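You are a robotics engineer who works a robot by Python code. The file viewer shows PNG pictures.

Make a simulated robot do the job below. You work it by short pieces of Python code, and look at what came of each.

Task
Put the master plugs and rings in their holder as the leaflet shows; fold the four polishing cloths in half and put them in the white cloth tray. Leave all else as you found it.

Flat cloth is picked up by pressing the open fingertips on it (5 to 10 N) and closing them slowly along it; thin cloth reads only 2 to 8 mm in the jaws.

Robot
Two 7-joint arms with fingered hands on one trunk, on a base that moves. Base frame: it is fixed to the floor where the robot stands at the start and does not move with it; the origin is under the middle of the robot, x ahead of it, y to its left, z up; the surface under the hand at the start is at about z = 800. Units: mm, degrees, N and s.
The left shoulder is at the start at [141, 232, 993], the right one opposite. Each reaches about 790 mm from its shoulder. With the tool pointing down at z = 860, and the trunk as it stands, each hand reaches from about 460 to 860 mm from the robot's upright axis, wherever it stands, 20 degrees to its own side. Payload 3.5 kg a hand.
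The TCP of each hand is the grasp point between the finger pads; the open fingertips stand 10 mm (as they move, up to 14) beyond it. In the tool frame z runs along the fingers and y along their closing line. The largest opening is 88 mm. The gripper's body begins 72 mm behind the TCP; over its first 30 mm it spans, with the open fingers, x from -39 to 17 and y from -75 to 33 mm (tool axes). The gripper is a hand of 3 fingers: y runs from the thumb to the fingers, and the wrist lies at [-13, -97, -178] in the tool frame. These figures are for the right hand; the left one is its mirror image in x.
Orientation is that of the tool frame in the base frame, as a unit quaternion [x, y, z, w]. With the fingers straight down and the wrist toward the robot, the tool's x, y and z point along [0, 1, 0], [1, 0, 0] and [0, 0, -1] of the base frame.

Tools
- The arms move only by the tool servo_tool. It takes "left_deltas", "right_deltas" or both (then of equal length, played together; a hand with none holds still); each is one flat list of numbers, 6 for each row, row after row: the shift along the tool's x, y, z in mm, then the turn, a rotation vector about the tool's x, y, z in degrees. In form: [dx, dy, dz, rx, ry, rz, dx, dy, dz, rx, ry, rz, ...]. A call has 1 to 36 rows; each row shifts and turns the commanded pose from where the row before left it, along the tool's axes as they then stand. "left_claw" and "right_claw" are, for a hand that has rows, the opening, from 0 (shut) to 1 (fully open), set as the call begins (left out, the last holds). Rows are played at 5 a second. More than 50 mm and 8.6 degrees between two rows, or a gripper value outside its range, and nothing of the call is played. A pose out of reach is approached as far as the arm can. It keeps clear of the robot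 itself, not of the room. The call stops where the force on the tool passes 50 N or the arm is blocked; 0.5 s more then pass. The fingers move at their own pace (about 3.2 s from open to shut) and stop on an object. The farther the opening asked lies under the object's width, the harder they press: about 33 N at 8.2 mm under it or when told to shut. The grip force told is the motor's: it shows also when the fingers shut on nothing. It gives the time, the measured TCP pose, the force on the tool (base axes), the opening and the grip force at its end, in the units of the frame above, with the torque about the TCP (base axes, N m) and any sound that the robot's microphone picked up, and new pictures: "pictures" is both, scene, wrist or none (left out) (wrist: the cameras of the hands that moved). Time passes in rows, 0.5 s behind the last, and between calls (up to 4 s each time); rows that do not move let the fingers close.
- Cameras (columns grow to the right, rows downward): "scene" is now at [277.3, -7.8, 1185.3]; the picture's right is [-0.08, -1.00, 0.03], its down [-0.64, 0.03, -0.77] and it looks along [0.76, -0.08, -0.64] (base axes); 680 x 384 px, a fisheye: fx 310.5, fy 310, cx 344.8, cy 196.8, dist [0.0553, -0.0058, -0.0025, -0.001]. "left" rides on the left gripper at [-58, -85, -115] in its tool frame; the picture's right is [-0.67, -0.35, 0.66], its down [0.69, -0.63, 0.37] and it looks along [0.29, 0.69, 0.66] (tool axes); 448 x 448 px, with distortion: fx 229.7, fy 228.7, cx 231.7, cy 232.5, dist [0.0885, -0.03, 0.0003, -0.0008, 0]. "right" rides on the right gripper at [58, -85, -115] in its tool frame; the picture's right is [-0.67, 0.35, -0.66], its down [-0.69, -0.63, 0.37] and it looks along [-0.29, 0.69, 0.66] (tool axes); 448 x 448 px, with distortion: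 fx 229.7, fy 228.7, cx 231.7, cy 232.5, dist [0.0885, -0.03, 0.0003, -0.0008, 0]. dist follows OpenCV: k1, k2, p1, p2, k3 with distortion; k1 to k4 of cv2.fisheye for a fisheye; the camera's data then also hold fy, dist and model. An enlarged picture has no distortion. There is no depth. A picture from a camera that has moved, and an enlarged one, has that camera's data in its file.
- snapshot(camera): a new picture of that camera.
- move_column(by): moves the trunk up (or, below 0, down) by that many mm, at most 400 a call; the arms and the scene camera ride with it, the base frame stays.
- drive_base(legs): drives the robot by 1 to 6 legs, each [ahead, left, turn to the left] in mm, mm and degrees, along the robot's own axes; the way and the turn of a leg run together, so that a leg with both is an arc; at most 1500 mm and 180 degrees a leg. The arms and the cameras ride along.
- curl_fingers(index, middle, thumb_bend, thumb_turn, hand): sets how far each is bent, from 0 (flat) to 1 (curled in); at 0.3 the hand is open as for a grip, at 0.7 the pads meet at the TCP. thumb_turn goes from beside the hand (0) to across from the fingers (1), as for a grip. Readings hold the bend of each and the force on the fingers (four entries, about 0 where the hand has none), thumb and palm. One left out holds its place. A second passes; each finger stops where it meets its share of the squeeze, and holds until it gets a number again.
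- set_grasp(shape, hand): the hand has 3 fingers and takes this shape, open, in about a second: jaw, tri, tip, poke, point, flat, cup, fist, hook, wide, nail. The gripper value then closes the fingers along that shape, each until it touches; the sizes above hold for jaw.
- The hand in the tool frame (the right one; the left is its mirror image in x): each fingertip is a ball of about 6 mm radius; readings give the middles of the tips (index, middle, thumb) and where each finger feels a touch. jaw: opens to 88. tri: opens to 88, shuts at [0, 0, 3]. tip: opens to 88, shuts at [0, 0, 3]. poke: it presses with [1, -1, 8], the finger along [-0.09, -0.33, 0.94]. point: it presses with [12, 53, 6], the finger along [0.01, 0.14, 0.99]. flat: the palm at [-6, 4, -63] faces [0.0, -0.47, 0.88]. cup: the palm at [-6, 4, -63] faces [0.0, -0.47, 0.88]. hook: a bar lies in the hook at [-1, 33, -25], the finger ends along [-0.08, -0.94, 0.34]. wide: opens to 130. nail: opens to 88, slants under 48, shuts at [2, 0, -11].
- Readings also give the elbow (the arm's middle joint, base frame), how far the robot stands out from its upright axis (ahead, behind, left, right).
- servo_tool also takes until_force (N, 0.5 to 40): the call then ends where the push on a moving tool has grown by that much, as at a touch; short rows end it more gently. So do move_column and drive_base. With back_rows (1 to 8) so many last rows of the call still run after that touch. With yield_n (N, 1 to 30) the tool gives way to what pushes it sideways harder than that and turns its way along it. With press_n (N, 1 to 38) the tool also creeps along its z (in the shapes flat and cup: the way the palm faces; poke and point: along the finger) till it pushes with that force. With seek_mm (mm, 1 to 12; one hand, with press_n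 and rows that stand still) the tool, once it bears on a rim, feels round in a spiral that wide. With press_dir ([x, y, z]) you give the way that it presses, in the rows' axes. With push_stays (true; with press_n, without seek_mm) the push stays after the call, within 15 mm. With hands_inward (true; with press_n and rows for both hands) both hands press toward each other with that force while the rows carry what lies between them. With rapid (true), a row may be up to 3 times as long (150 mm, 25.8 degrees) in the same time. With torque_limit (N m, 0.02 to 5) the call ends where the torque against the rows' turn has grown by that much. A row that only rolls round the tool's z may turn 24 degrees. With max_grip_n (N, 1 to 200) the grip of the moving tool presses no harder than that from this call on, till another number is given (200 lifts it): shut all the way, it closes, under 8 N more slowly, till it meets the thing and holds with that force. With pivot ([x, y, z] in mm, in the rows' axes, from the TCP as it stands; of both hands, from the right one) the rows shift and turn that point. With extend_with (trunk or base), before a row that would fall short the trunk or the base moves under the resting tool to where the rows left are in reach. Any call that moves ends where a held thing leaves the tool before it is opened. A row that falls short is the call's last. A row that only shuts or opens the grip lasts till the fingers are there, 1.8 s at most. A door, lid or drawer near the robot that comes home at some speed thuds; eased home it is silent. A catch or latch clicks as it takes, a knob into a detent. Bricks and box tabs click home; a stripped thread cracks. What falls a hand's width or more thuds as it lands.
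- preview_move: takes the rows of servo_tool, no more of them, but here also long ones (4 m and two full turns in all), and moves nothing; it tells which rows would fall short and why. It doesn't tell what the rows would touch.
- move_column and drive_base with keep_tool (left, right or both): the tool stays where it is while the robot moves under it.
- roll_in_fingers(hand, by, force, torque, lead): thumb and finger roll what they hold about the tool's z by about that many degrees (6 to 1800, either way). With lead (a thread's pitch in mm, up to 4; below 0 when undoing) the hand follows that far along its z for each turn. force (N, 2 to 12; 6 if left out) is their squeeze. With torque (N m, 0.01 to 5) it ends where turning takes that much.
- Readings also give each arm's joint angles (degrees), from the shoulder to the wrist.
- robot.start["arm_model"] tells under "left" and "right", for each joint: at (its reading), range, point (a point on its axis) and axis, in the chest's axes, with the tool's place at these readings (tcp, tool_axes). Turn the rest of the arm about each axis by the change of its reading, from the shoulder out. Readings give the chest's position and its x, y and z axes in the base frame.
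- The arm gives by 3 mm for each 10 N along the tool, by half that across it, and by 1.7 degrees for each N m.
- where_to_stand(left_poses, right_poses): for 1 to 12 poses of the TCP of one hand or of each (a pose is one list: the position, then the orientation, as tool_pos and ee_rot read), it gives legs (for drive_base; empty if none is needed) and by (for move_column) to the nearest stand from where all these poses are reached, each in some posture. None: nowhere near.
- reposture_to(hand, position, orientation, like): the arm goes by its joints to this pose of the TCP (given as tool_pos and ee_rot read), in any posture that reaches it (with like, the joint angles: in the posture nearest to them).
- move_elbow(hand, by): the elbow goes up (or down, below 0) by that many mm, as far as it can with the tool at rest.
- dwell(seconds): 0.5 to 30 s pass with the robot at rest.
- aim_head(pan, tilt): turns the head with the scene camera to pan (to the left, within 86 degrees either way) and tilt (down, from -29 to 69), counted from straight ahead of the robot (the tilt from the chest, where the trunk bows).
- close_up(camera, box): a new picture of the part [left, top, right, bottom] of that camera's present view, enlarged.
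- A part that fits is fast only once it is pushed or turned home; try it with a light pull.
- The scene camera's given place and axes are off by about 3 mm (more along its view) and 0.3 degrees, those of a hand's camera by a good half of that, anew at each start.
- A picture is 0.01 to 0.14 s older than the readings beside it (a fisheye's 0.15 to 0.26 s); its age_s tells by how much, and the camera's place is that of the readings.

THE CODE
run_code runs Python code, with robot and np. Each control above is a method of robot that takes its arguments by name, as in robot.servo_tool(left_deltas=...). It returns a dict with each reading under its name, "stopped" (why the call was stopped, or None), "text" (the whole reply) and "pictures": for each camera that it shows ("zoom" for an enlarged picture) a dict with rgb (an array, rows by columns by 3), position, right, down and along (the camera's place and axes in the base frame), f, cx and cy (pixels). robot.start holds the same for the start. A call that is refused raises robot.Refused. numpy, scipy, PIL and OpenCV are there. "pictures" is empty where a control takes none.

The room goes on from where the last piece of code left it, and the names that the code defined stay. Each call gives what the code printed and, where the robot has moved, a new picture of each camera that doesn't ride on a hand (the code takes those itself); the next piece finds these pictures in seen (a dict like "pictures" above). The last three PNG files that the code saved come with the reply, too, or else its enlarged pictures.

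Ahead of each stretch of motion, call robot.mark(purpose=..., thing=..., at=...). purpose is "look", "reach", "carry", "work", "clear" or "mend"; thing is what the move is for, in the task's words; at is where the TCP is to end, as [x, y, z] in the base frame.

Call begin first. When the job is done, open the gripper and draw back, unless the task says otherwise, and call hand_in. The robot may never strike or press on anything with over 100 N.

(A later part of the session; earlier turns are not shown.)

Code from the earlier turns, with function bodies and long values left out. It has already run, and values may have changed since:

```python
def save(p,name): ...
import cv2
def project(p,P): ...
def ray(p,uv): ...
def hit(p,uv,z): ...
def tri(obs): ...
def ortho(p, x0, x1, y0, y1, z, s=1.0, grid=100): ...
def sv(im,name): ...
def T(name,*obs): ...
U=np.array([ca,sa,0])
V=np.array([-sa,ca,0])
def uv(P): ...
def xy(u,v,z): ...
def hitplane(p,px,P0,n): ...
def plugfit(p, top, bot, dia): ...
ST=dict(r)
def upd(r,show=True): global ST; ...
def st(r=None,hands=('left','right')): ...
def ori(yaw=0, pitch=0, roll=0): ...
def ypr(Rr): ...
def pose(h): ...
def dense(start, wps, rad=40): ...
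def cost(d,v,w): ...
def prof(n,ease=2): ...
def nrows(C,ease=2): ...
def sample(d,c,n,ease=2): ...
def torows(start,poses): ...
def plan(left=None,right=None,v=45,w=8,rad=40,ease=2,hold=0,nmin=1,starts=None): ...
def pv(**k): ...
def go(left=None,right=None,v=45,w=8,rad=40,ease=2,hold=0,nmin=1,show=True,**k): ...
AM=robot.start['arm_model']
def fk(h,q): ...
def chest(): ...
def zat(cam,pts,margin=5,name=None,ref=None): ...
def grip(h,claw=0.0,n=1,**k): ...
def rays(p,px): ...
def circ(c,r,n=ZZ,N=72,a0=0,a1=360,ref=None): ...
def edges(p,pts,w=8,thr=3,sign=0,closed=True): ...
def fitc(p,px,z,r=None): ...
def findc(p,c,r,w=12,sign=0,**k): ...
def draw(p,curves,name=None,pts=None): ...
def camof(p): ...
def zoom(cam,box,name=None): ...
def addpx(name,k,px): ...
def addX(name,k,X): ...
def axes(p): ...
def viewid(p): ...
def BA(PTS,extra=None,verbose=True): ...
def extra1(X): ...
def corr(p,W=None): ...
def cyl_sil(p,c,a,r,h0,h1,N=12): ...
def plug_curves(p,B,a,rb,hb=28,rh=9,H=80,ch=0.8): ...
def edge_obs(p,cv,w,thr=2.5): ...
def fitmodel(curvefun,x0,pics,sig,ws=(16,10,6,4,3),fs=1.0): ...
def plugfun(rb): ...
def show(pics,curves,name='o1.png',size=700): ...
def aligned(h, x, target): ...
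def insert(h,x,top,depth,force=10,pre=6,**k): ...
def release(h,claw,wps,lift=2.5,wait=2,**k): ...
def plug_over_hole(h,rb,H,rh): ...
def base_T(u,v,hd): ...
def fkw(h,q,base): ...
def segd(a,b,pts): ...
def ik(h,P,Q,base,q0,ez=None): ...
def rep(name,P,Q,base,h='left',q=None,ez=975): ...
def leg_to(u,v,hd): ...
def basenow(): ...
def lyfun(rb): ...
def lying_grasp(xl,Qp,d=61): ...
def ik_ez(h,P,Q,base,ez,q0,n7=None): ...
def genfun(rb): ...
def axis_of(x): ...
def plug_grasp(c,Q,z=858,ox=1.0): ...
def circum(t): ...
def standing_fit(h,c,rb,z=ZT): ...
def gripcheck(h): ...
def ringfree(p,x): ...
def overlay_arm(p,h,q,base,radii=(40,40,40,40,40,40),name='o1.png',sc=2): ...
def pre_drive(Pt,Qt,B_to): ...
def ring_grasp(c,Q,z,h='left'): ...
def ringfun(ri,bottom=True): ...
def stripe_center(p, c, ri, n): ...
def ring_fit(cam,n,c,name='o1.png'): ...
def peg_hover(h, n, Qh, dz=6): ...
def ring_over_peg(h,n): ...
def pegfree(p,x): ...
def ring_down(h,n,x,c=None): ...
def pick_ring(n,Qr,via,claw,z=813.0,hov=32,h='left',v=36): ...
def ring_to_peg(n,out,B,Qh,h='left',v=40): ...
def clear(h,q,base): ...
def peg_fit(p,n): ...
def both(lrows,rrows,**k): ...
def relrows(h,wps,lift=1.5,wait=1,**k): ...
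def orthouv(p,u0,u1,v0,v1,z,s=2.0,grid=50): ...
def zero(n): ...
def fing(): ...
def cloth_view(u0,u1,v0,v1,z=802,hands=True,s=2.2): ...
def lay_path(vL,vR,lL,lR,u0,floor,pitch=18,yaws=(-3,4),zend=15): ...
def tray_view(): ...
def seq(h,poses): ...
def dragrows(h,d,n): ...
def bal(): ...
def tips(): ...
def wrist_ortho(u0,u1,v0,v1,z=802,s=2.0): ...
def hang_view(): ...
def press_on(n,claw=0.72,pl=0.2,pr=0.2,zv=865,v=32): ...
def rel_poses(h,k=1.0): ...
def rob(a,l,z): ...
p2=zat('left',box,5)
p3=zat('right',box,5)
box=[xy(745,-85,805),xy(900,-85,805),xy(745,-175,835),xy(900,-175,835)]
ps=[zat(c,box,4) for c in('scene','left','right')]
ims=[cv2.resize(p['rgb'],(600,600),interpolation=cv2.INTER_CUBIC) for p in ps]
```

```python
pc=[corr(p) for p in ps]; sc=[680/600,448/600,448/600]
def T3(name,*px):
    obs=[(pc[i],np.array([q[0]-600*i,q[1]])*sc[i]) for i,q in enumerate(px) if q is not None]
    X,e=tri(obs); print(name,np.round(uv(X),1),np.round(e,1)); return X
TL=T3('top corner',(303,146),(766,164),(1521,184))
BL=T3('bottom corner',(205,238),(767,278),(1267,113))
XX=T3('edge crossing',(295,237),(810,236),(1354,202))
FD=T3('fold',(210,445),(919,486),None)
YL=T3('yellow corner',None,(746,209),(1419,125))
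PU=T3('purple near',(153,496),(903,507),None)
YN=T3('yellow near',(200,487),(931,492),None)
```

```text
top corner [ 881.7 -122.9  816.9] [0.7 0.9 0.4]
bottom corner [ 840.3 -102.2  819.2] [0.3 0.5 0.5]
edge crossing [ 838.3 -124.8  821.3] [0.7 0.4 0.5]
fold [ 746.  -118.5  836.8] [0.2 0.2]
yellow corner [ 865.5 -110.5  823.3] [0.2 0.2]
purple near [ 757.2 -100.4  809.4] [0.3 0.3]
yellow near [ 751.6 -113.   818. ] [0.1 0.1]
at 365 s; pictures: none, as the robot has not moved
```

```python
QL=ori(-15,20,-20); QR=ori(15,-6,20)
thL=np.array([0,-22,3.]); fR=np.array([-8.7,10.5,3.])      # left thumb tip at claw .35; right middle tip at claw .1
PIN=xy(829,-113,829)-QL.apply(thL); D0=xy(797,-170,838)-QR.apply(fR); D1=xy(762,-164,828)-QR.apply(fR)
print(ST['left_fingertips'],np.round(uv(PIN)),np.round(uv(D0)),np.round(uv(D1)))
def parts(h,P,Q):
    s=1 if h=='right' else -1
    pts={'cam':[58*s,-85,-115],'cam2':[66*s,-97,-125],'arm':[30*s,-70,-110],'wrist':[-13*s,-97,-178],'palm':[0,-20,-85],'kn':[5*s,35,-50],'kn2':[5*s,30,-80],'tip':[0,0,0],'th':[0,-38,-55]}
    return {k:P+Q.apply(v) for k,v in pts.items()}
for D in(D0,D1):
    A,Bq=parts('left',PIN,QL),parts('right',D,QR)
    print(sorted([(round(float(np.linalg.norm(a-b))),i,j) for i,a in A.items() for j,b in Bq.items()])[:6])
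print({k:np.round(uv(v)).tolist() for k,v in A.items()}); print({k:np.round(uv(v)).tolist() for k,v in Bq.items()})
w=dict(left=[(PIN+[0,0,45],QL,30),(PIN,QL)],right=[(D0+[0,0,45],QR,30),(D0,QR)])
print(robot.preview_move(**plan(**w,v=25))['text'].split('\n')[0])
w2=dict(left=w['left']+[(PIN-[0,0,3],QL)],right=w['right']+[(D1,QR)])
print(robot.preview_move(**plan(**w2,v=25))['text'])
```

```text
[[-5.3, 21.2, 2.3], [8.6, 22.6, 2.9], [0.0, -22.4, 1.9]] [ 848. -117.  839.] [ 786. -166.  845.] [ 751. -160.  835.]
[(71, 'kn', 'kn'), (74, 'tip', 'kn'), (79, 'tip', 'tip'), (82, 'cam2', 'cam'), (82, 'kn', 'kn2'), (83, 'kn2', 'kn')]
[(77, 'th', 'kn'), (78, 'cam2', 'cam'), (82, 'tip', 'kn'), (87, 'cam2', 'arm'), (89, 'cam', 'cam'), (89, 'cam2', 'cam2')]
{'cam': [725.0, -100.0, 930.0], 'cam2': [709.0, -100.0, 938.0], 'arm': [750.0, -81.0, 922.0], 'wrist': [725.0, -9.0, 959.0], 'palm': [811.0, -77.0, 907.0], 'kn': [867.0, -109.0, 897.0], 'kn2': [856.0, -96.0, 922.0], 'tip': [848.0, -117.0, 839.0], 'th': [802.0, -85.0, 875.0]}
{'cam': [678.0, -163.0, 971.0], 'cam2': [667.0, -162.0, 984.0], 'arm': [697.0, -184.0, 955.0], 'wrist': [693.0, -251.0, 1007.0], 'palm': [747.0, -191.0, 916.0], 'kn': [792.0, -161.0, 880.0], 'kn2': [793.0, -172.0, 908.0], 'tip': [751.0, -160.0, 835.0], 'th': [724.0, -186.0, 890.0]}
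every row is in reach
every row is in reach
left fingertips at the last pose, as now bent (base frame): [[871.0, 104.0, 843.0], [873.0, 117.0, 838.0], [829.0, 109.0, 827.0]]
right fingertips at the last pose, as now bent (base frame): [[782.0, 58.0, 831.0], [788.0, 46.0, 826.0], [747.0, 32.0, 834.0]]
at 365 s; pictures: scene
```

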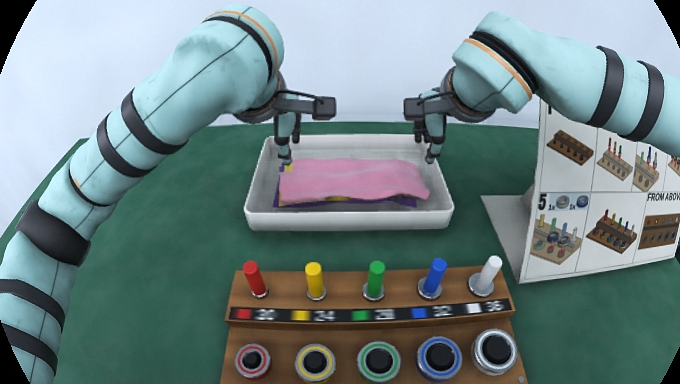

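```python
robot.mark(purpose='mend',thing='pink polishing cloth',at=list(PIN))
w=dict(left=[(PIN+[0,0,50],QL,30),(PIN+[0,0,22],QL)],right=[(D0+[0,0,50],QR,30),(D0+[0,0,22],QR)])
r=go(**w,v=24,w=5,right_claw=0.1); tips()
```

```text
t 368.8 stopped: stopped in row 11 (left hand): the arm was blocked (forearm on something outside); the commanded pose is now the measured one base [166.5, -172.2, 14.4] chest [248.8, -149.8, 984.1]
  left [850.9 111.9 871.1] uv [ 850.5 -115.1  871.1] ypr [-15.4  20.5 -19.7] F [0.8, -0.5, 0.7] w 31.5 g 0.0 elb [513. 152. 876.] q [75.8, 43.7, -26.2, 87.5, 71.3, -67.1, 49.6]
  right [802.3  46.5 871.6] uv [ 786.4 -165.5  871.6] ypr [14.7 -6.1 19.7] F [-1.3, 1.6, -1.2] w 8.1 g 0.1 elb [ 552. -487. 1038.] q [115.8, 38.4, -77.8, 73.2, -111.1, 67.0, -142.9]
  TEXT: ["left joints allow a turn about the tool's z of: [80.0, -100.0]", "right joints allow a turn about the tool's z of: [70.0, -20.0]", 'the left forearm leant on something, up to 55 N', 'hardest press of base, trunk or arm so far: 52 N', 'stops so far: 1', 'stopped in row 11 (left hand): the arm was blocked (forearm on something outside); the commanded pose is now the measured one']
  left [[868.2, -126.0, 878.2], [874.7, -114.4, 873.8], [830.7, -110.3, 861.6]] [0.56, 0.56, 0.56, 1.0]
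  right [[793.8, -156.7, 869.0], [797.6, -171.0, 864.2], [774.9, -167.4, 870.0]] [0.67, 0.66, 0.67, 1.0]
at 369 s; hardest press of base, trunk or arm so far: 52 N; pictures: scene
```

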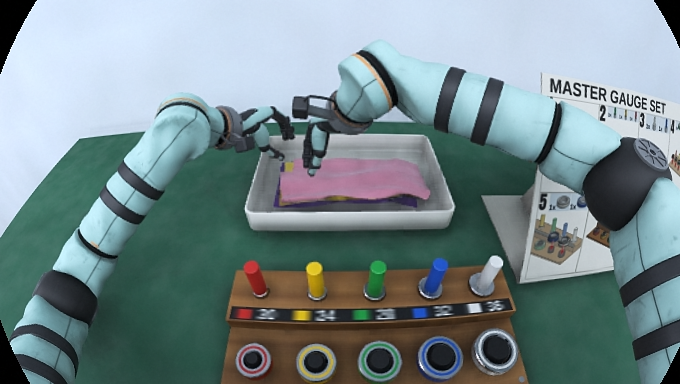

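```python
def fixview():
    box=[xy(730,-85,805),xy(900,-85,805),xy(730,-200,845),xy(900,-200,845)]
    ps=[zat(c,box,4) for c in('scene','left','right')]
    sv(np.hstack([cv2.resize(p['rgb'],(600,600),interpolation=cv2.INTER_CUBIC) for p in ps]),'z1.png')
    sv(np.hstack([orthouv(corr(p),715,915,-230,-70,822,3.2,grid=20)[0] for p in ps]),'o1.png'); return ps
ps=fixview()
```

```text
at 369 s; hardest press of base, trunk or arm so far: 52 N; pictures: z1.png, o1.png
```

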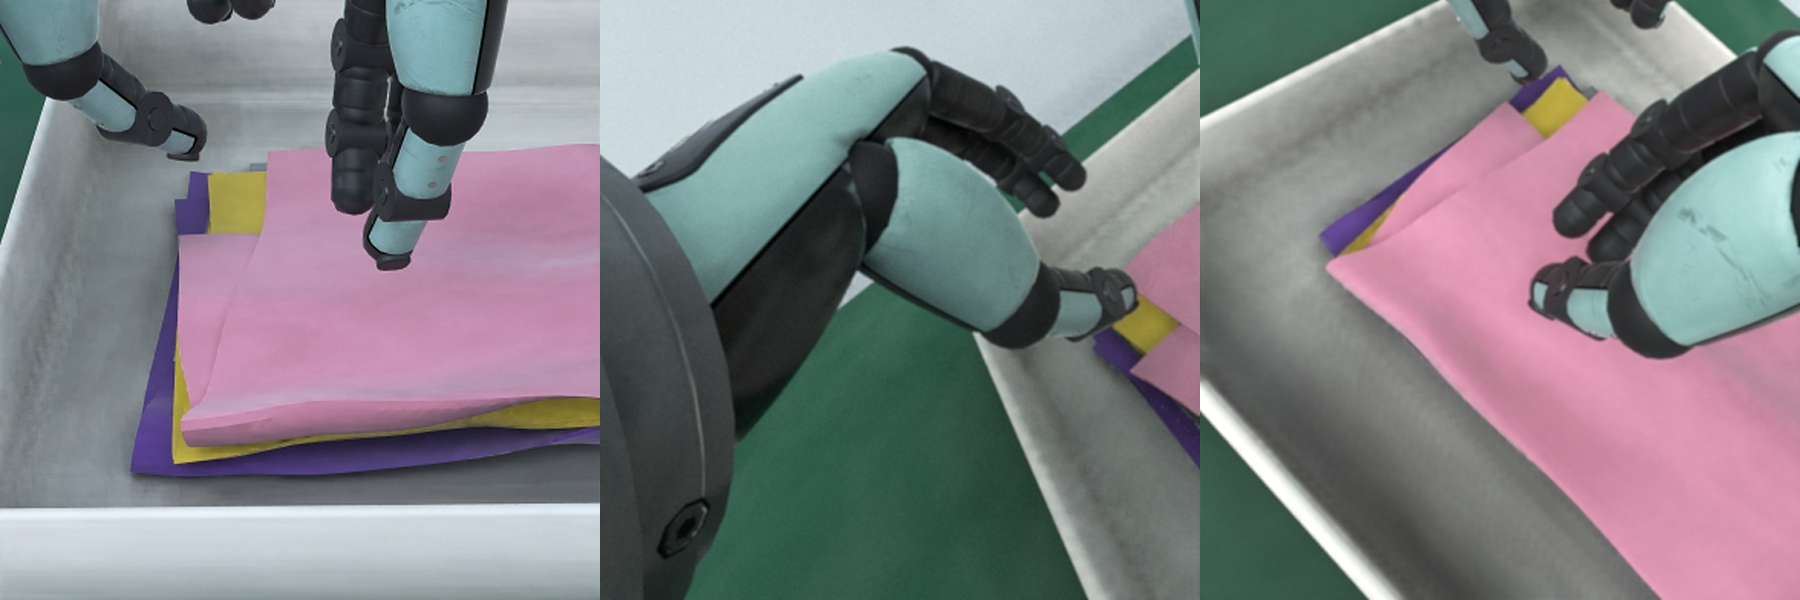

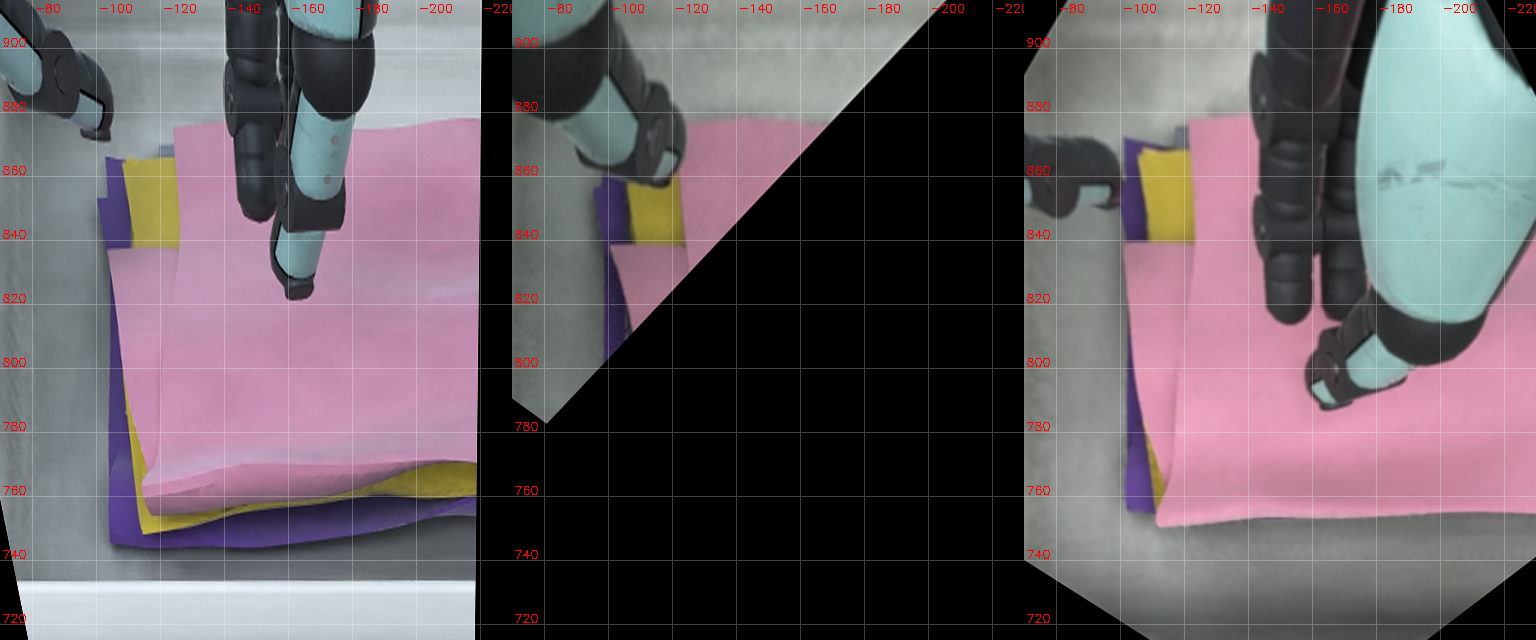

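```python
Bt=base_T(*basenow()); q=np.array(ST['left_joint angles']); print(AM['left']['range'])
P,Q=pose('left')
for ez in(876,920,960,1000,1040): q=rep('now %d'%ez,P,Q,Bt,'left',q,ez=ez)
for yp in[(-15,20,-20),(-15,15,-12),(-10,14,-10)]:
    Qn=ori(*yp); Pn=xy(829,-113,826)-Qn.apply(thL); q=np.array(ST['left_joint angles'])
    for ez in(920,960,1000): q=rep(str(yp)+' %d'%ez,Pn,Qn,Bt,'left',q,ez=ez)
```

```text
[[-66.0, 170.0], [-23.0, 147.0], [-147.0, 147.0], [2.0, 144.0], [-164.0, 164.0], [-164.0, 164.0], [-172.0, 172.0]]
now 876    err   0.0 q [ 75.  43. -26.  86.  71. -66.  48.] elb [510. 151. 876.] clr [576. 433. 384. 353. 373.]
now 920    err   0.0 q [ 81.  52. -40.  87.  74. -56.  53.] elb [510. 175. 917.] clr [587. 433. 384. 353. 373.]
now 960    err   0.0 q [ 88.  58. -55.  87.  75. -46.  56.] elb [511. 187. 957.] clr [590. 433. 384. 353. 373.]
now 1000   err   0.0 q [ 98.  62. -70.  88.  76. -37.  60.] elb [511. 190. 997.] clr [590. 433. 384. 353. 373.]
now 1040   err   0.0 q [109.  63. -87.  88.  75. -27.  65.] elb [ 510.  184. 1037.] clr [590. 433. 384. 353. 373.]
(-15, 20, -20) 920 err   0.0 q [ 80.  53. -47.  87.  70. -48.  55.] elb [507. 181. 916.] clr [588. 431. 387. 352. 366.]
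(-15, 20, -20) 960 err   0.0 q [ 89.  59. -62.  87.  71. -39.  60.] elb [510. 188. 957.] clr [590. 431. 387. 352. 366.]
(-15, 20, -20) 1000 err   0.0 q [ 99.  61. -78.  88.  69. -30.  66.] elb [512. 187. 997.] clr [590. 431. 387. 352. 366.]
(-15, 15, -12) 920 err   0.0 q [ 83.  49. -45.  86.  70. -64.  58.] elb [519. 160. 917.] clr [581. 405. 375. 331. 366.]
(-15, 15, -12) 960 err   0.0 q [ 91.  55. -60.  86.  72. -55.  62.] elb [521. 170. 957.] clr [587. 405. 375. 331. 366.]
(-15, 15, -12) 1000 err   0.0 q [100.  58. -75.  86.  73. -46.  66.] elb [522. 171. 997.] clr [589. 405. 375. 331. 366.]
(-10, 14, -10) 920 err   0.0 q [ 84.  48. -46.  87.  66. -71.  67.] elb [523. 152. 918.] clr [578. 389. 370. 317. 367.]
(-10, 14, -10) 960 err   0.0 q [ 91.  53. -60.  87.  68. -62.  72.] elb [525. 163. 958.] clr [584. 389. 370. 317. 367.]
(-10, 14, -10) 1000 err   0.0 q [101.  57. -74.  87.  69. -54.  76.] elb [526. 164. 997.] clr [587. 389. 370. 317. 367.]
at 369 s; hardest press of base, trunk or arm so far: 52 N; pictures: none, as the robot has not moved
```

```python
robot.mark(purpose='mend',thing='pink polishing cloth',at=list(pose('left')[0]))
r=upd(robot.move_elbow(hand='left',by=120))
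```

```text
t 370.2 stopped: None base [166.7, -172.0, 14.4] chest [248.4, -149.5, 985.1]
  left [851.  112.2 871.6] uv [ 850.6 -114.8  871.6] ypr [-15.4  20.6 -19.8] F [0.0, 0.9, 0.3] w 31.5 g 0.0 elb [513. 191. 994.] q [97.9, 61.8, -68.9, 88.5, 75.4, -38.2, 61.1]
  right [802.5  46.8 871.1] uv [ 786.7 -165.2  871.1] ypr [14.7 -6.1 19.7] F [-0.8, 1.2, -1.5] w 8.1 g 0.1 elb [ 551. -485. 1038.] q [115.6, 38.3, -77.8, 73.0, -111.1, 66.9, -142.9]
  TEXT: ['hardest press of base, trunk or arm so far: 52 N', 'stops so far: 1']
at 370 s; hardest press of base, trunk or arm so far: 52 N; pictures: scene
```

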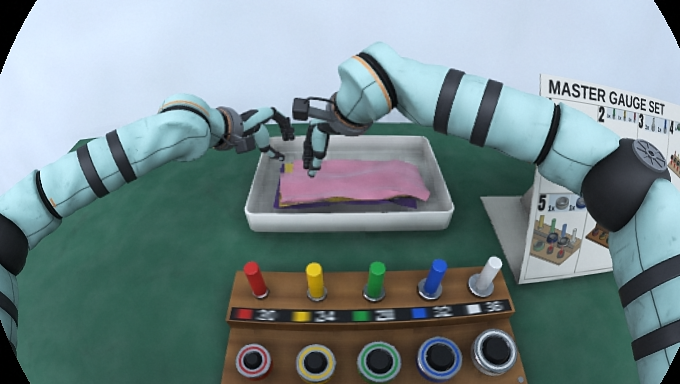

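```python
QL=ori(-15,17,-12); thL=np.array([0,-22.3,2.]); PIN=xy(829,-113,829)-QL.apply(thL)
robot.mark(purpose='mend',thing='pink polishing cloth',at=list(PIN))
r=go(left=[(PIN,QL)],right=[(D0,QR)],v=9,w=3); tips()
```

```text
t 371.8 stopped: None base [166.7, -172.0, 14.4] chest [248.4, -149.7, 985.2]
  left [850.3 109.1 837.1] uv [ 849.2 -117.7  837.1] ypr [-15.   17.1 -11.8] F [-0.1, 0.4, 1.0] w 31.5 g 0.0 elb [522. 176. 988.] q [98.2, 58.3, -71.3, 88.6, 68.8, -47.2, 68.9]
  right [801.3  45.6 844.9] uv [ 785.2 -166.1  844.9] ypr [15.  -6.2 19.9] F [0.2, 3.3, 0.0] w 8.1 g 0.2 elb [ 553. -489. 1024.] q [112.9, 38.2, -78.3, 74.3, -112.5, 64.0, -141.2]
  TEXT: ["left joints allow a turn about the tool's z of: [10.0, -50.0]", "right joints allow a turn about the tool's z of: [70.0, -20.0]", 'hardest press of base, trunk or arm so far: 52 N', 'stops so far: 1']
  left [[867.6, -128.5, 842.2], [873.4, -116.0, 839.3], [828.9, -112.6, 828.7]] [0.56, 0.56, 0.55, 1.0]
  right [[792.6, -157.3, 842.3], [796.5, -171.5, 837.5], [773.7, -168.1, 843.3]] [0.67, 0.66, 0.67, 1.0]
at 372 s; hardest press of base, trunk or arm so far: 52 N; pictures: scene
```

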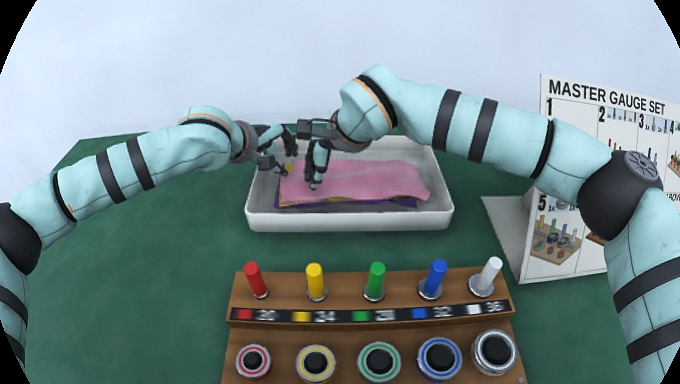

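```python
ps=fixview()
```

```text
at 372 s; hardest press of base, trunk or arm so far: 52 N; pictures: z1.png, o1.png
```

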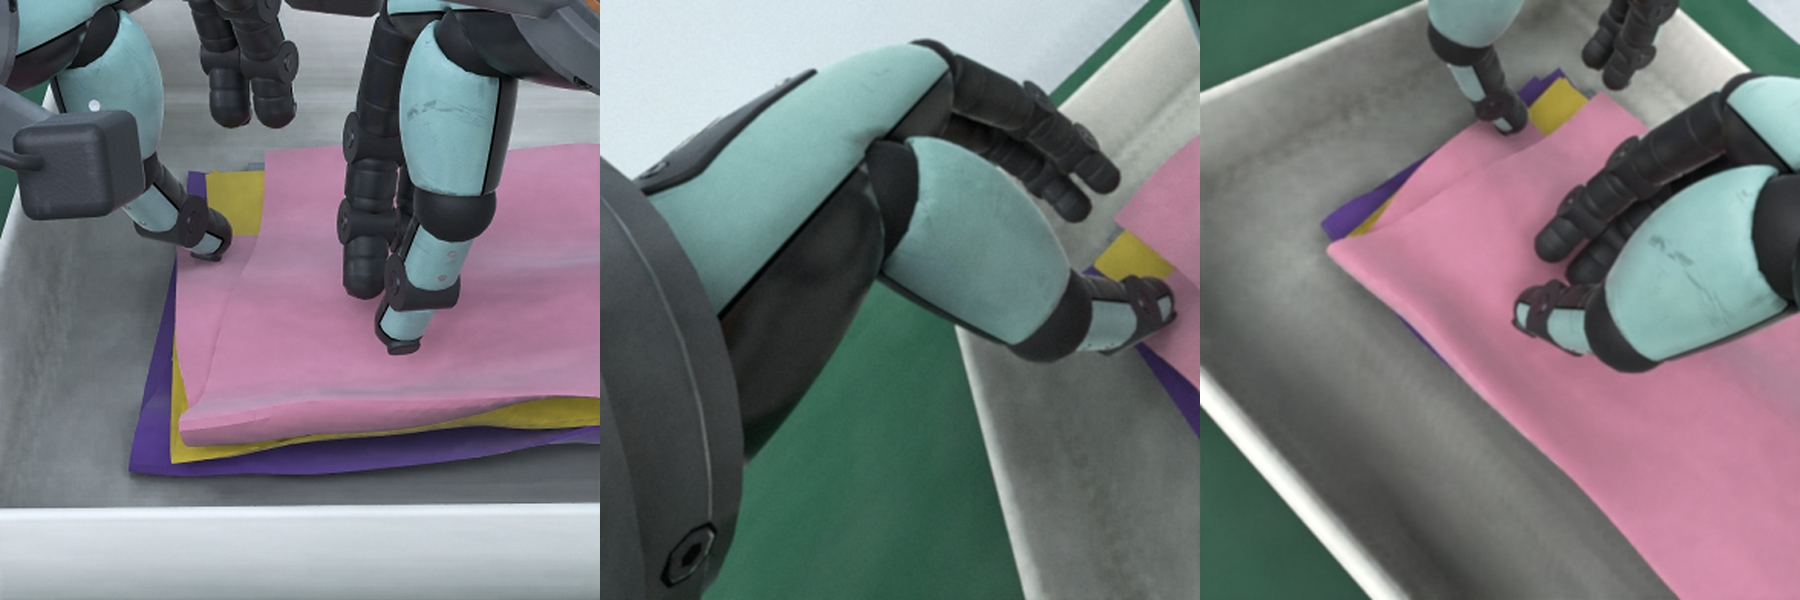

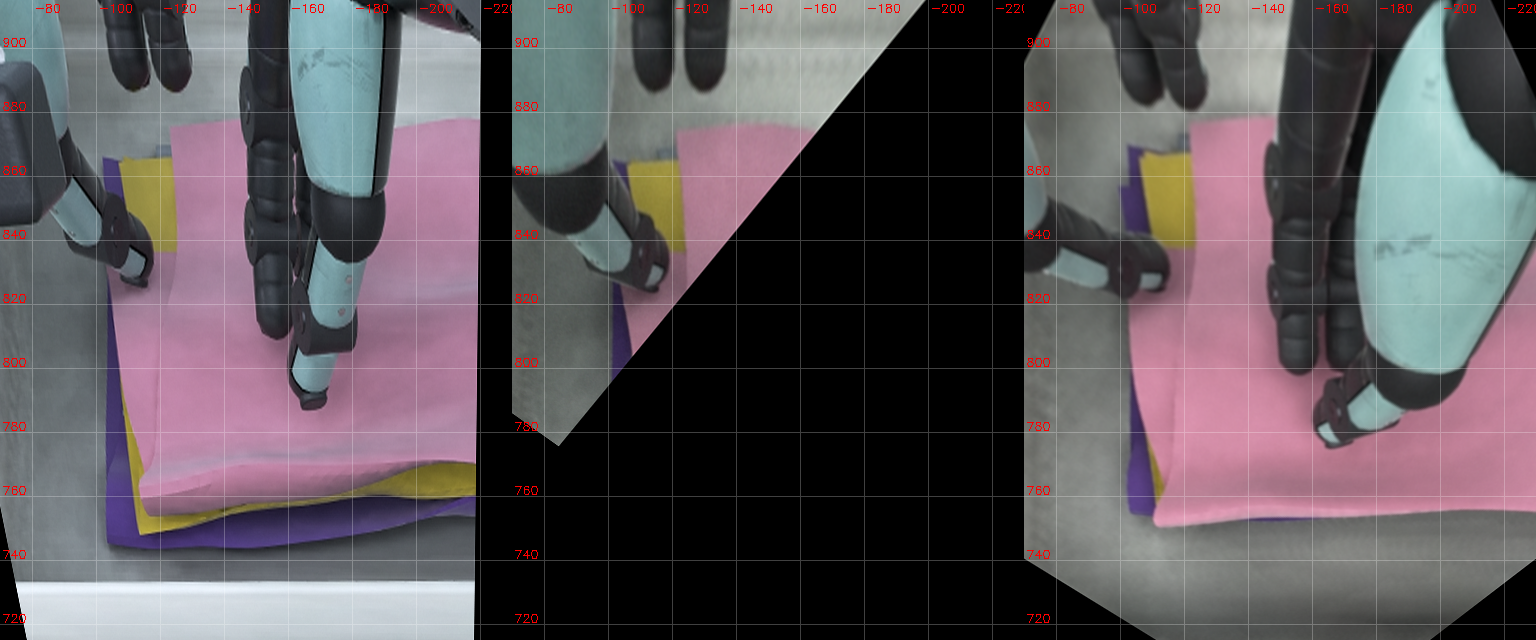

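```python
dn=lambda h:[float(t) for t in pose(h)[1].inv().apply([0,0,-1])]
r=upd(robot.servo_tool(left_deltas=zero(6),press_n=5,press_dir=dn('left'),push_stays=True)); tips()
robot.mark(purpose='mend',thing='pink polishing cloth',at=list(D1))
r=upd(robot.servo_tool(right_deltas=zero(6),press_n=2.5,press_dir=dn('right'))); tips()
```

```text
t 373.5 stopped: None base [166.7, -172.0, 14.4] chest [248.3, -149.8, 985.2]
  left [850.6 108.5 828.9] uv [ 849.3 -118.3  828.9] ypr [-15.   17.  -11.9] F [-0.4, -0.1, 2.0] w 31.5 g 0.1 elb [522. 175. 983.] q [97.3, 57.8, -71.3, 88.4, 67.5, -46.6, 69.2]
  right [801.3  45.5 845. ] uv [ 785.2 -166.2  845. ] ypr [15.  -6.2 19.9] F [0.2, 3.3, 0.0] w 8.1 g 0.0 elb [ 553. -489. 1024.] q [112.9, 38.1, -78.3, 74.2, -112.5, 64.0, -141.2]
  TEXT: ["left joints allow a turn about the tool's z of: [10.0, -50.0]", 'hardest press of base, trunk or arm so far: 52 N', 'stops so far: 1']
  left [[867.7, -129.1, 834.0], [873.5, -116.7, 831.1], [829.0, -113.3, 820.6]] [0.56, 0.56, 0.55, 1.0]
  right [[792.5, -157.4, 842.4], [796.4, -171.6, 837.6], [773.7, -168.2, 843.4]] [0.67, 0.66, 0.67, 1.0]
t 375.2 stopped: None base [166.7, -172.0, 14.4] chest [247.7, -149.9, 985.2]
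  left [849.7 108.3 827. ] uv [ 848.4 -118.3  827. ] ypr [-15.   16.8 -12. ] F [-0.2, 0.8, 4.6] w 30.7 g 0.1 elb [522. 175. 982.] q [97.1, 57.8, -71.3, 88.3, 67.6, -46.5, 69.1]
  right [801.   45.7 839.4] uv [ 785.  -165.9  839.4] ypr [15.  -6.2 19.9] F [-0.5, 3.0, -0.1] w 8.1 g 0.0 elb [ 553. -489. 1020.] q [112.3, 37.9, -78.5, 74.2, -112.8, 63.5, -140.9]
  TEXT: ["right joints allow a turn about the tool's z of: [70.0, -20.0]", 'hardest press of base, trunk or arm so far: 52 N', 'stops so far: 1']
  left [[866.8, -129.1, 832.0], [872.6, -116.7, 829.1], [829.3, -113.6, 818.3]] [0.56, 0.56, 0.57, 1.0]
  right [[792.3, -157.1, 836.8], [796.2, -171.3, 832.0], [773.5, -167.9, 837.8]] [0.67, 0.66, 0.67, 1.0]
at 375 s; hardest press of base, trunk or arm so far: 52 N; pictures: scene
```

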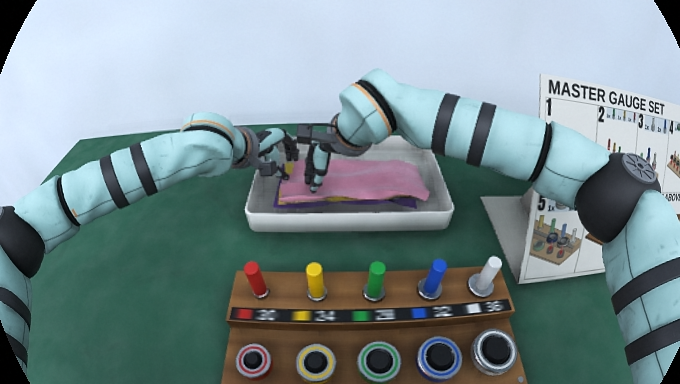

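```python
ps=fixview()
```

```text
at 375 s; hardest press of base, trunk or arm so far: 52 N; pictures: z1.png, o1.png
```

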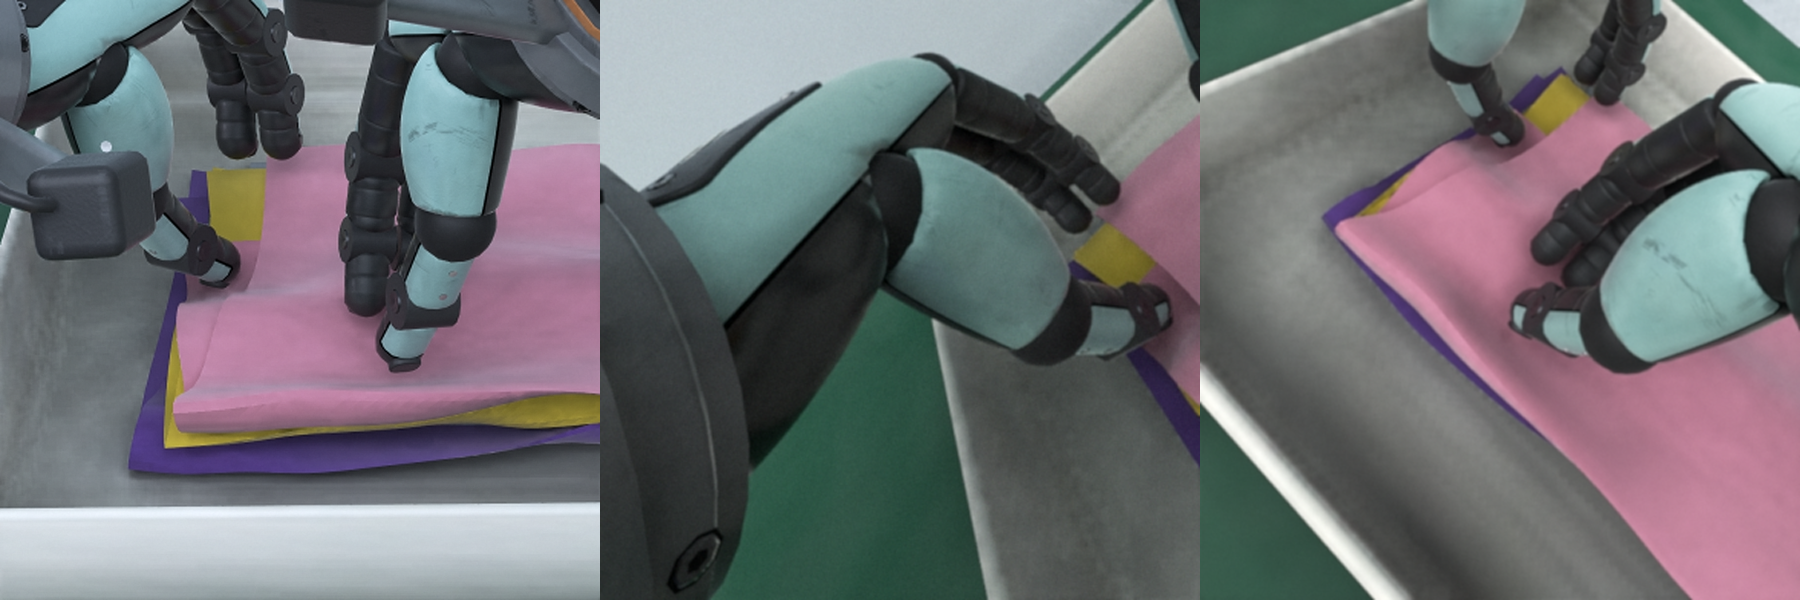

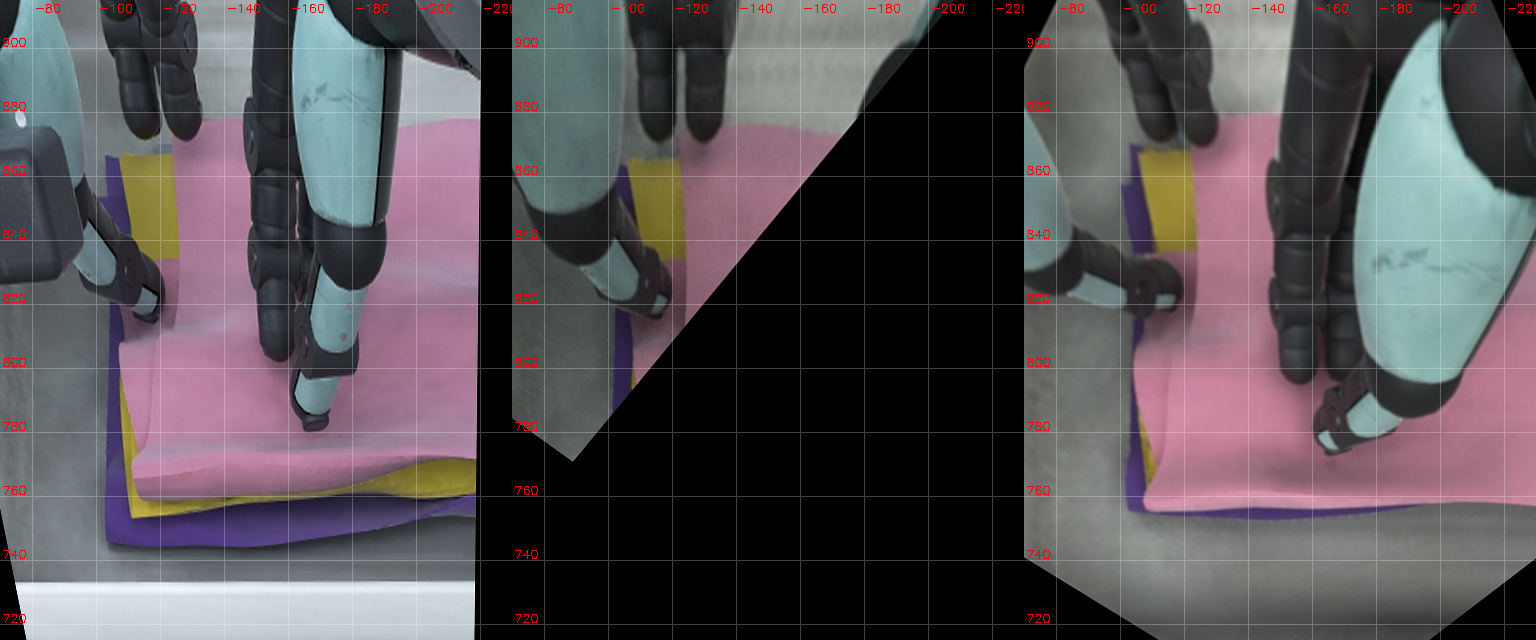

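```python
r=upd(robot.servo_tool(right_deltas=[float(t) for t in dragrows('right',np.array([0,0,-5.]),3)]+zero(4),press_n=2.5,press_dir=dn('right'))); tips()
r=upd(robot.servo_tool(right_deltas=[float(t) for t in dragrows('right',-18*U+3*V,7)],press_n=2.5,press_dir=dn('right'))); tips()
```

```text
t 377.1 stopped: None base [166.7, -172.0, 14.4] chest [247.5, -150.1, 985.3]
  left [849.6 108.6 826.8] uv [ 848.4 -118.   826.8] ypr [-15.   16.8 -12. ] F [0.5, 0.7, 5.8] w 31.6 g 0.0 elb [522. 175. 982.] q [97.0, 57.8, -71.2, 88.3, 67.6, -46.4, 69.0]
  right [800.8  46.1 829.3] uv [ 784.9 -165.5  829.3] ypr [15.  -6.2 19.9] F [-1.0, 2.1, 1.2] w 8.3 g 0.1 elb [ 553. -489. 1015.] q [111.4, 37.6, -78.8, 74.2, -113.4, 62.4, -140.2]
  TEXT: ["right joints allow a turn about the tool's z of: [70.0, -20.0]", 'hardest press of base, trunk or arm so far: 52 N', 'stops so far: 1']
  left [[866.8, -128.8, 831.8], [872.6, -116.4, 828.9], [828.4, -113.5, 817.2]] [0.56, 0.56, 0.56, 1.0]
  right [[792.2, -156.6, 826.7], [796.1, -170.9, 821.9], [773.4, -167.5, 827.7]] [0.67, 0.67, 0.67, 1.0]
t 379.0 stopped: None base [166.7, -172.0, 14.4] chest [247.7, -150.0, 985.2]
  left [849.9 108.1 826.9] uv [ 848.5 -118.5  826.9] ypr [-15.   16.8 -12. ] F [0.4, 0.8, 5.4] w 32.4 g 0.0 elb [522. 175. 982.] q [97.1, 57.7, -71.2, 88.3, 67.5, -46.5, 69.1]
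  right [782.4  43.4 825.5] uv [ 766.4 -163.3  825.5] ypr [15.2 -6.  19.9] F [1.2, 2.1, 0.0] w 9.2 g 0.0 elb [ 552. -498. 1016.] q [111.3, 39.3, -79.5, 80.2, -116.2, 62.4, -134.9]
  TEXT: ["right joints allow a turn about the tool's z of: [80.0, -20.0]", 'hardest press of base, trunk or arm so far: 52 N', 'stops so far: 1']
  left [[867.0, -129.3, 831.9], [872.7, -116.9, 829.0], [828.8, -113.5, 817.9]] [0.56, 0.56, 0.55, 1.0]
  right [[773.7, -154.4, 823.0], [777.9, -168.1, 818.8], [754.9, -165.3, 823.9]] [0.67, 0.66, 0.66, 1.0]
at 379 s; hardest press of base, trunk or arm so far: 52 N; pictures: scene
```

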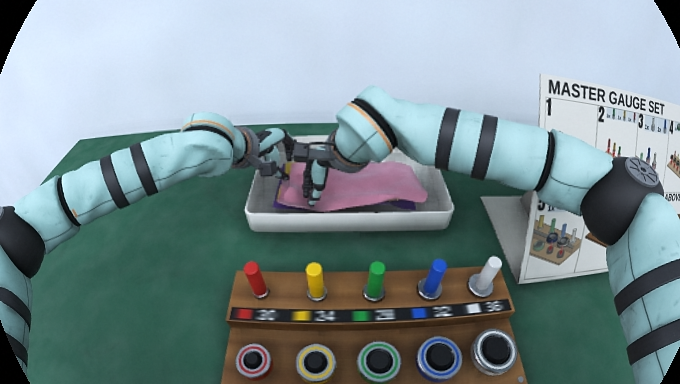

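```python
ps=fixview()
```

```text
at 379 s; hardest press of base, trunk or arm so far: 52 N; pictures: z1.png, o1.png
```

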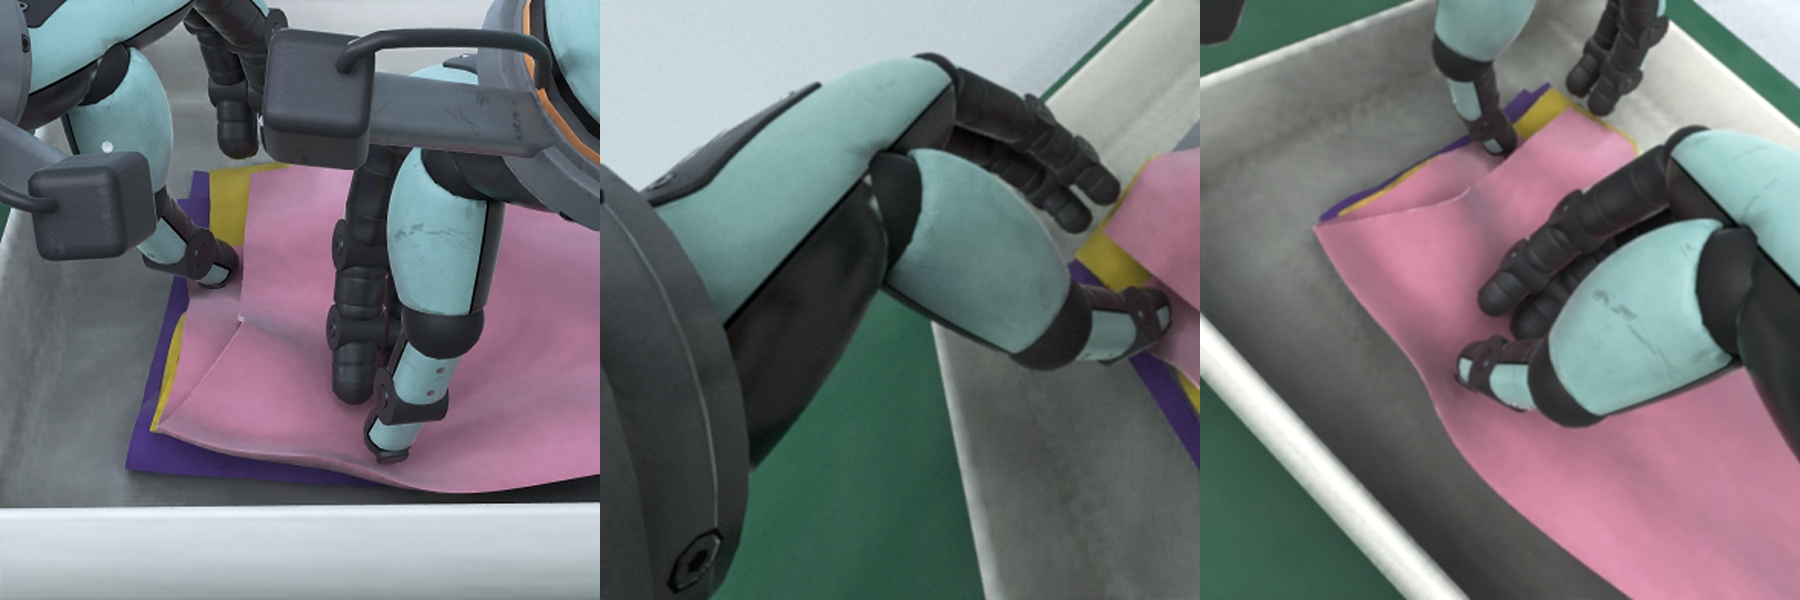

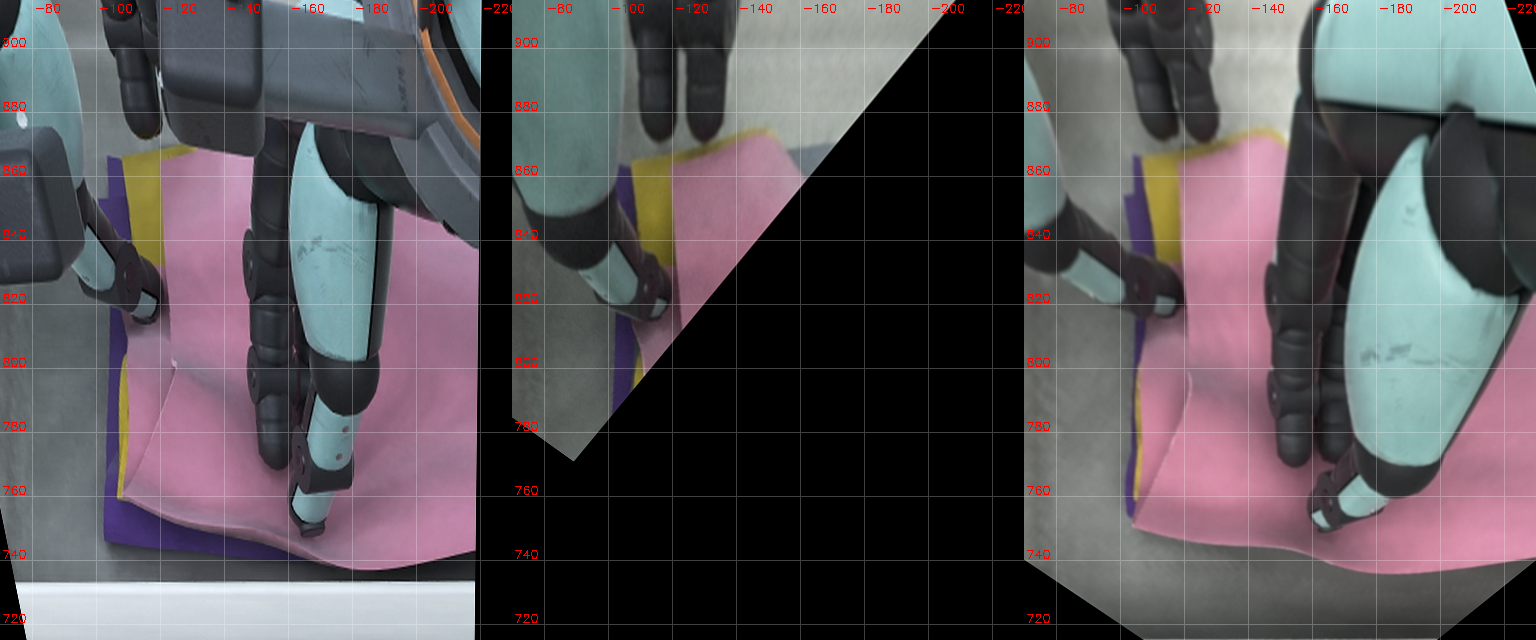

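```python
a=tray_view()
```

```text
at 379 s; hardest press of base, trunk or arm so far: 52 N; pictures: o1.png, z1.png
```

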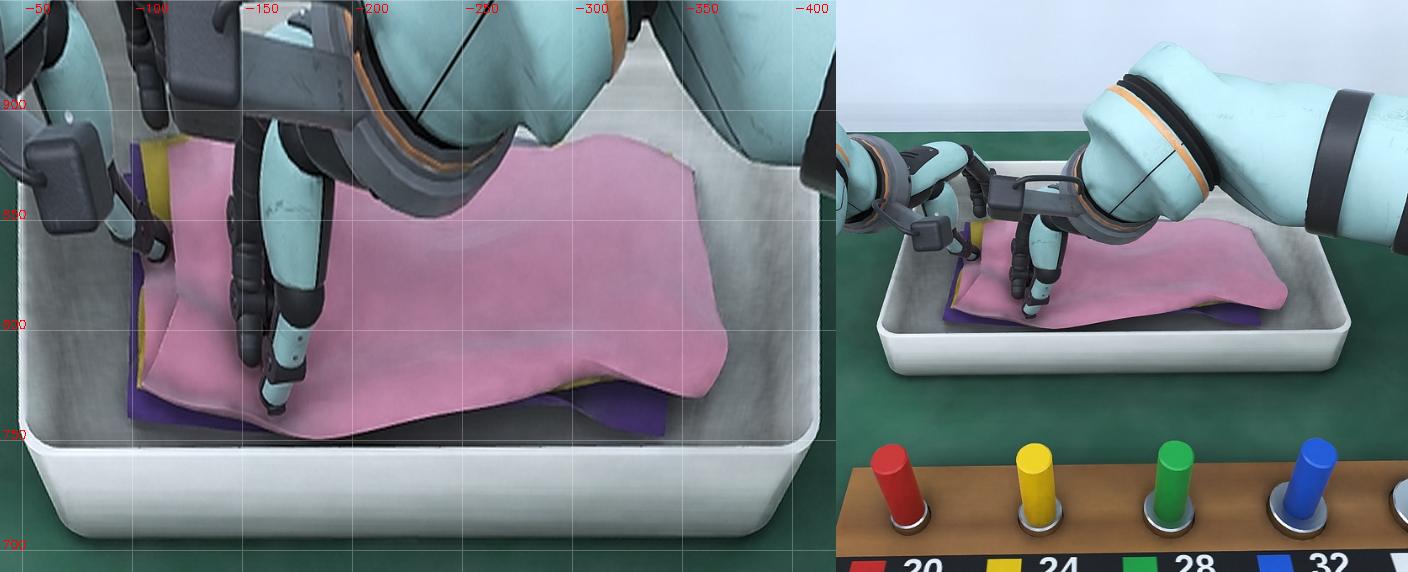

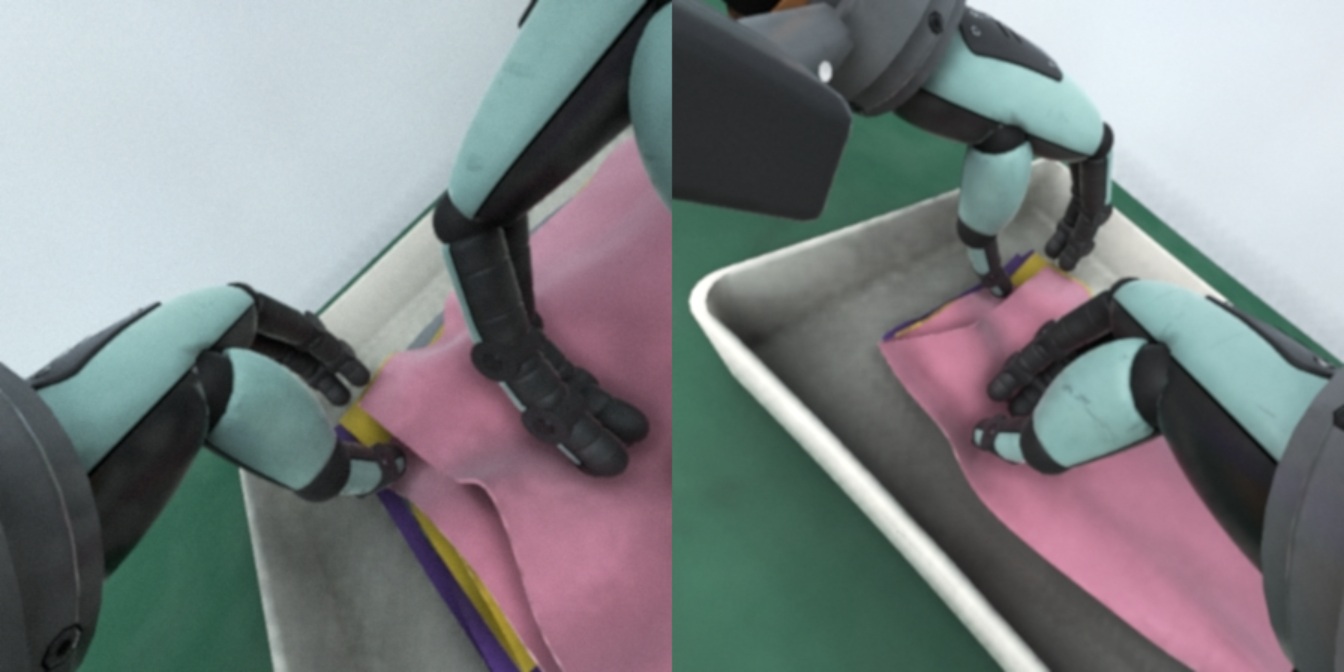

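```python
PL,Ql=pose('left'); PR,Qr=pose('right')
eL,eR=xy(790,-90,960),xy(755,-330,960)
robot.mark(purpose='clear',thing='pink polishing cloth',at=list(eL))
w=dict(left=[(PL+[0,0,55],Ql,25),(eL,ori(-5,5,0))],right=[(PR+[0,0,55],Qr,25),(eR,ori(4,4,0))])
t=robot.preview_move(**plan(**w,v=24,w=5))['text'].split('\n')[0]; print(t); assert t.startswith('every')
r=go(**w,v=24,w=5,ease=3)
```

```text
every row is in reach
t 382.1 stopped: None base [166.7, -172.0, 14.4] chest [248.2, -150.4, 985.2]
  left [786.6 120.4 958. ] uv [790.6 -90.1 958. ] ypr [-5.1  5.3  0.1] F [-0.2, -1.3, 0.5] w 30.9 g 0.1 elb [ 510.  165. 1085.] q [120.0, 62.0, -75.1, 93.9, 97.5, -87.4, 84.1]
  right [ 815.5 -120.6  958.9] uv [ 755.4 -330.2  958.9] ypr [3.8 3.7 0.3] F [-0.2, 1.8, -1.5] w 9.1 g 0.1 elb [ 485. -591. 1123.] q [130.8, 63.9, -88.1, 100.1, -125.0, 82.0, -138.4]
  TEXT: ["left joints allow a turn about the tool's z of: [110.0, -90.0]", "right joints allow a turn about the tool's z of: [120.0, -30.0]", 'hardest press of base, trunk or arm so far: 52 N', 'stops so far: 1']
at 382 s; hardest press of base, trunk or arm so far: 52 N; pictures: scene
```

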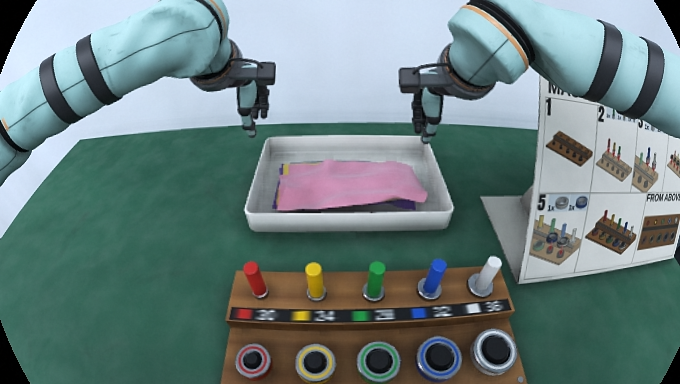

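```python
a=tray_view()
box=[xy(730,-85,805),xy(900,-85,805),xy(730,-175,835),xy(900,-175,835)]
ps=[zat(c,box,4) for c in('scene','left','right')]
sv(np.hstack([cv2.resize(p['rgb'],(600,600),interpolation=cv2.INTER_CUBIC) for p in ps]),'z2.png')
```

```text
at 382 s; hardest press of base, trunk or arm so far: 52 N; pictures: o1.png, z1.png, z2.png
```

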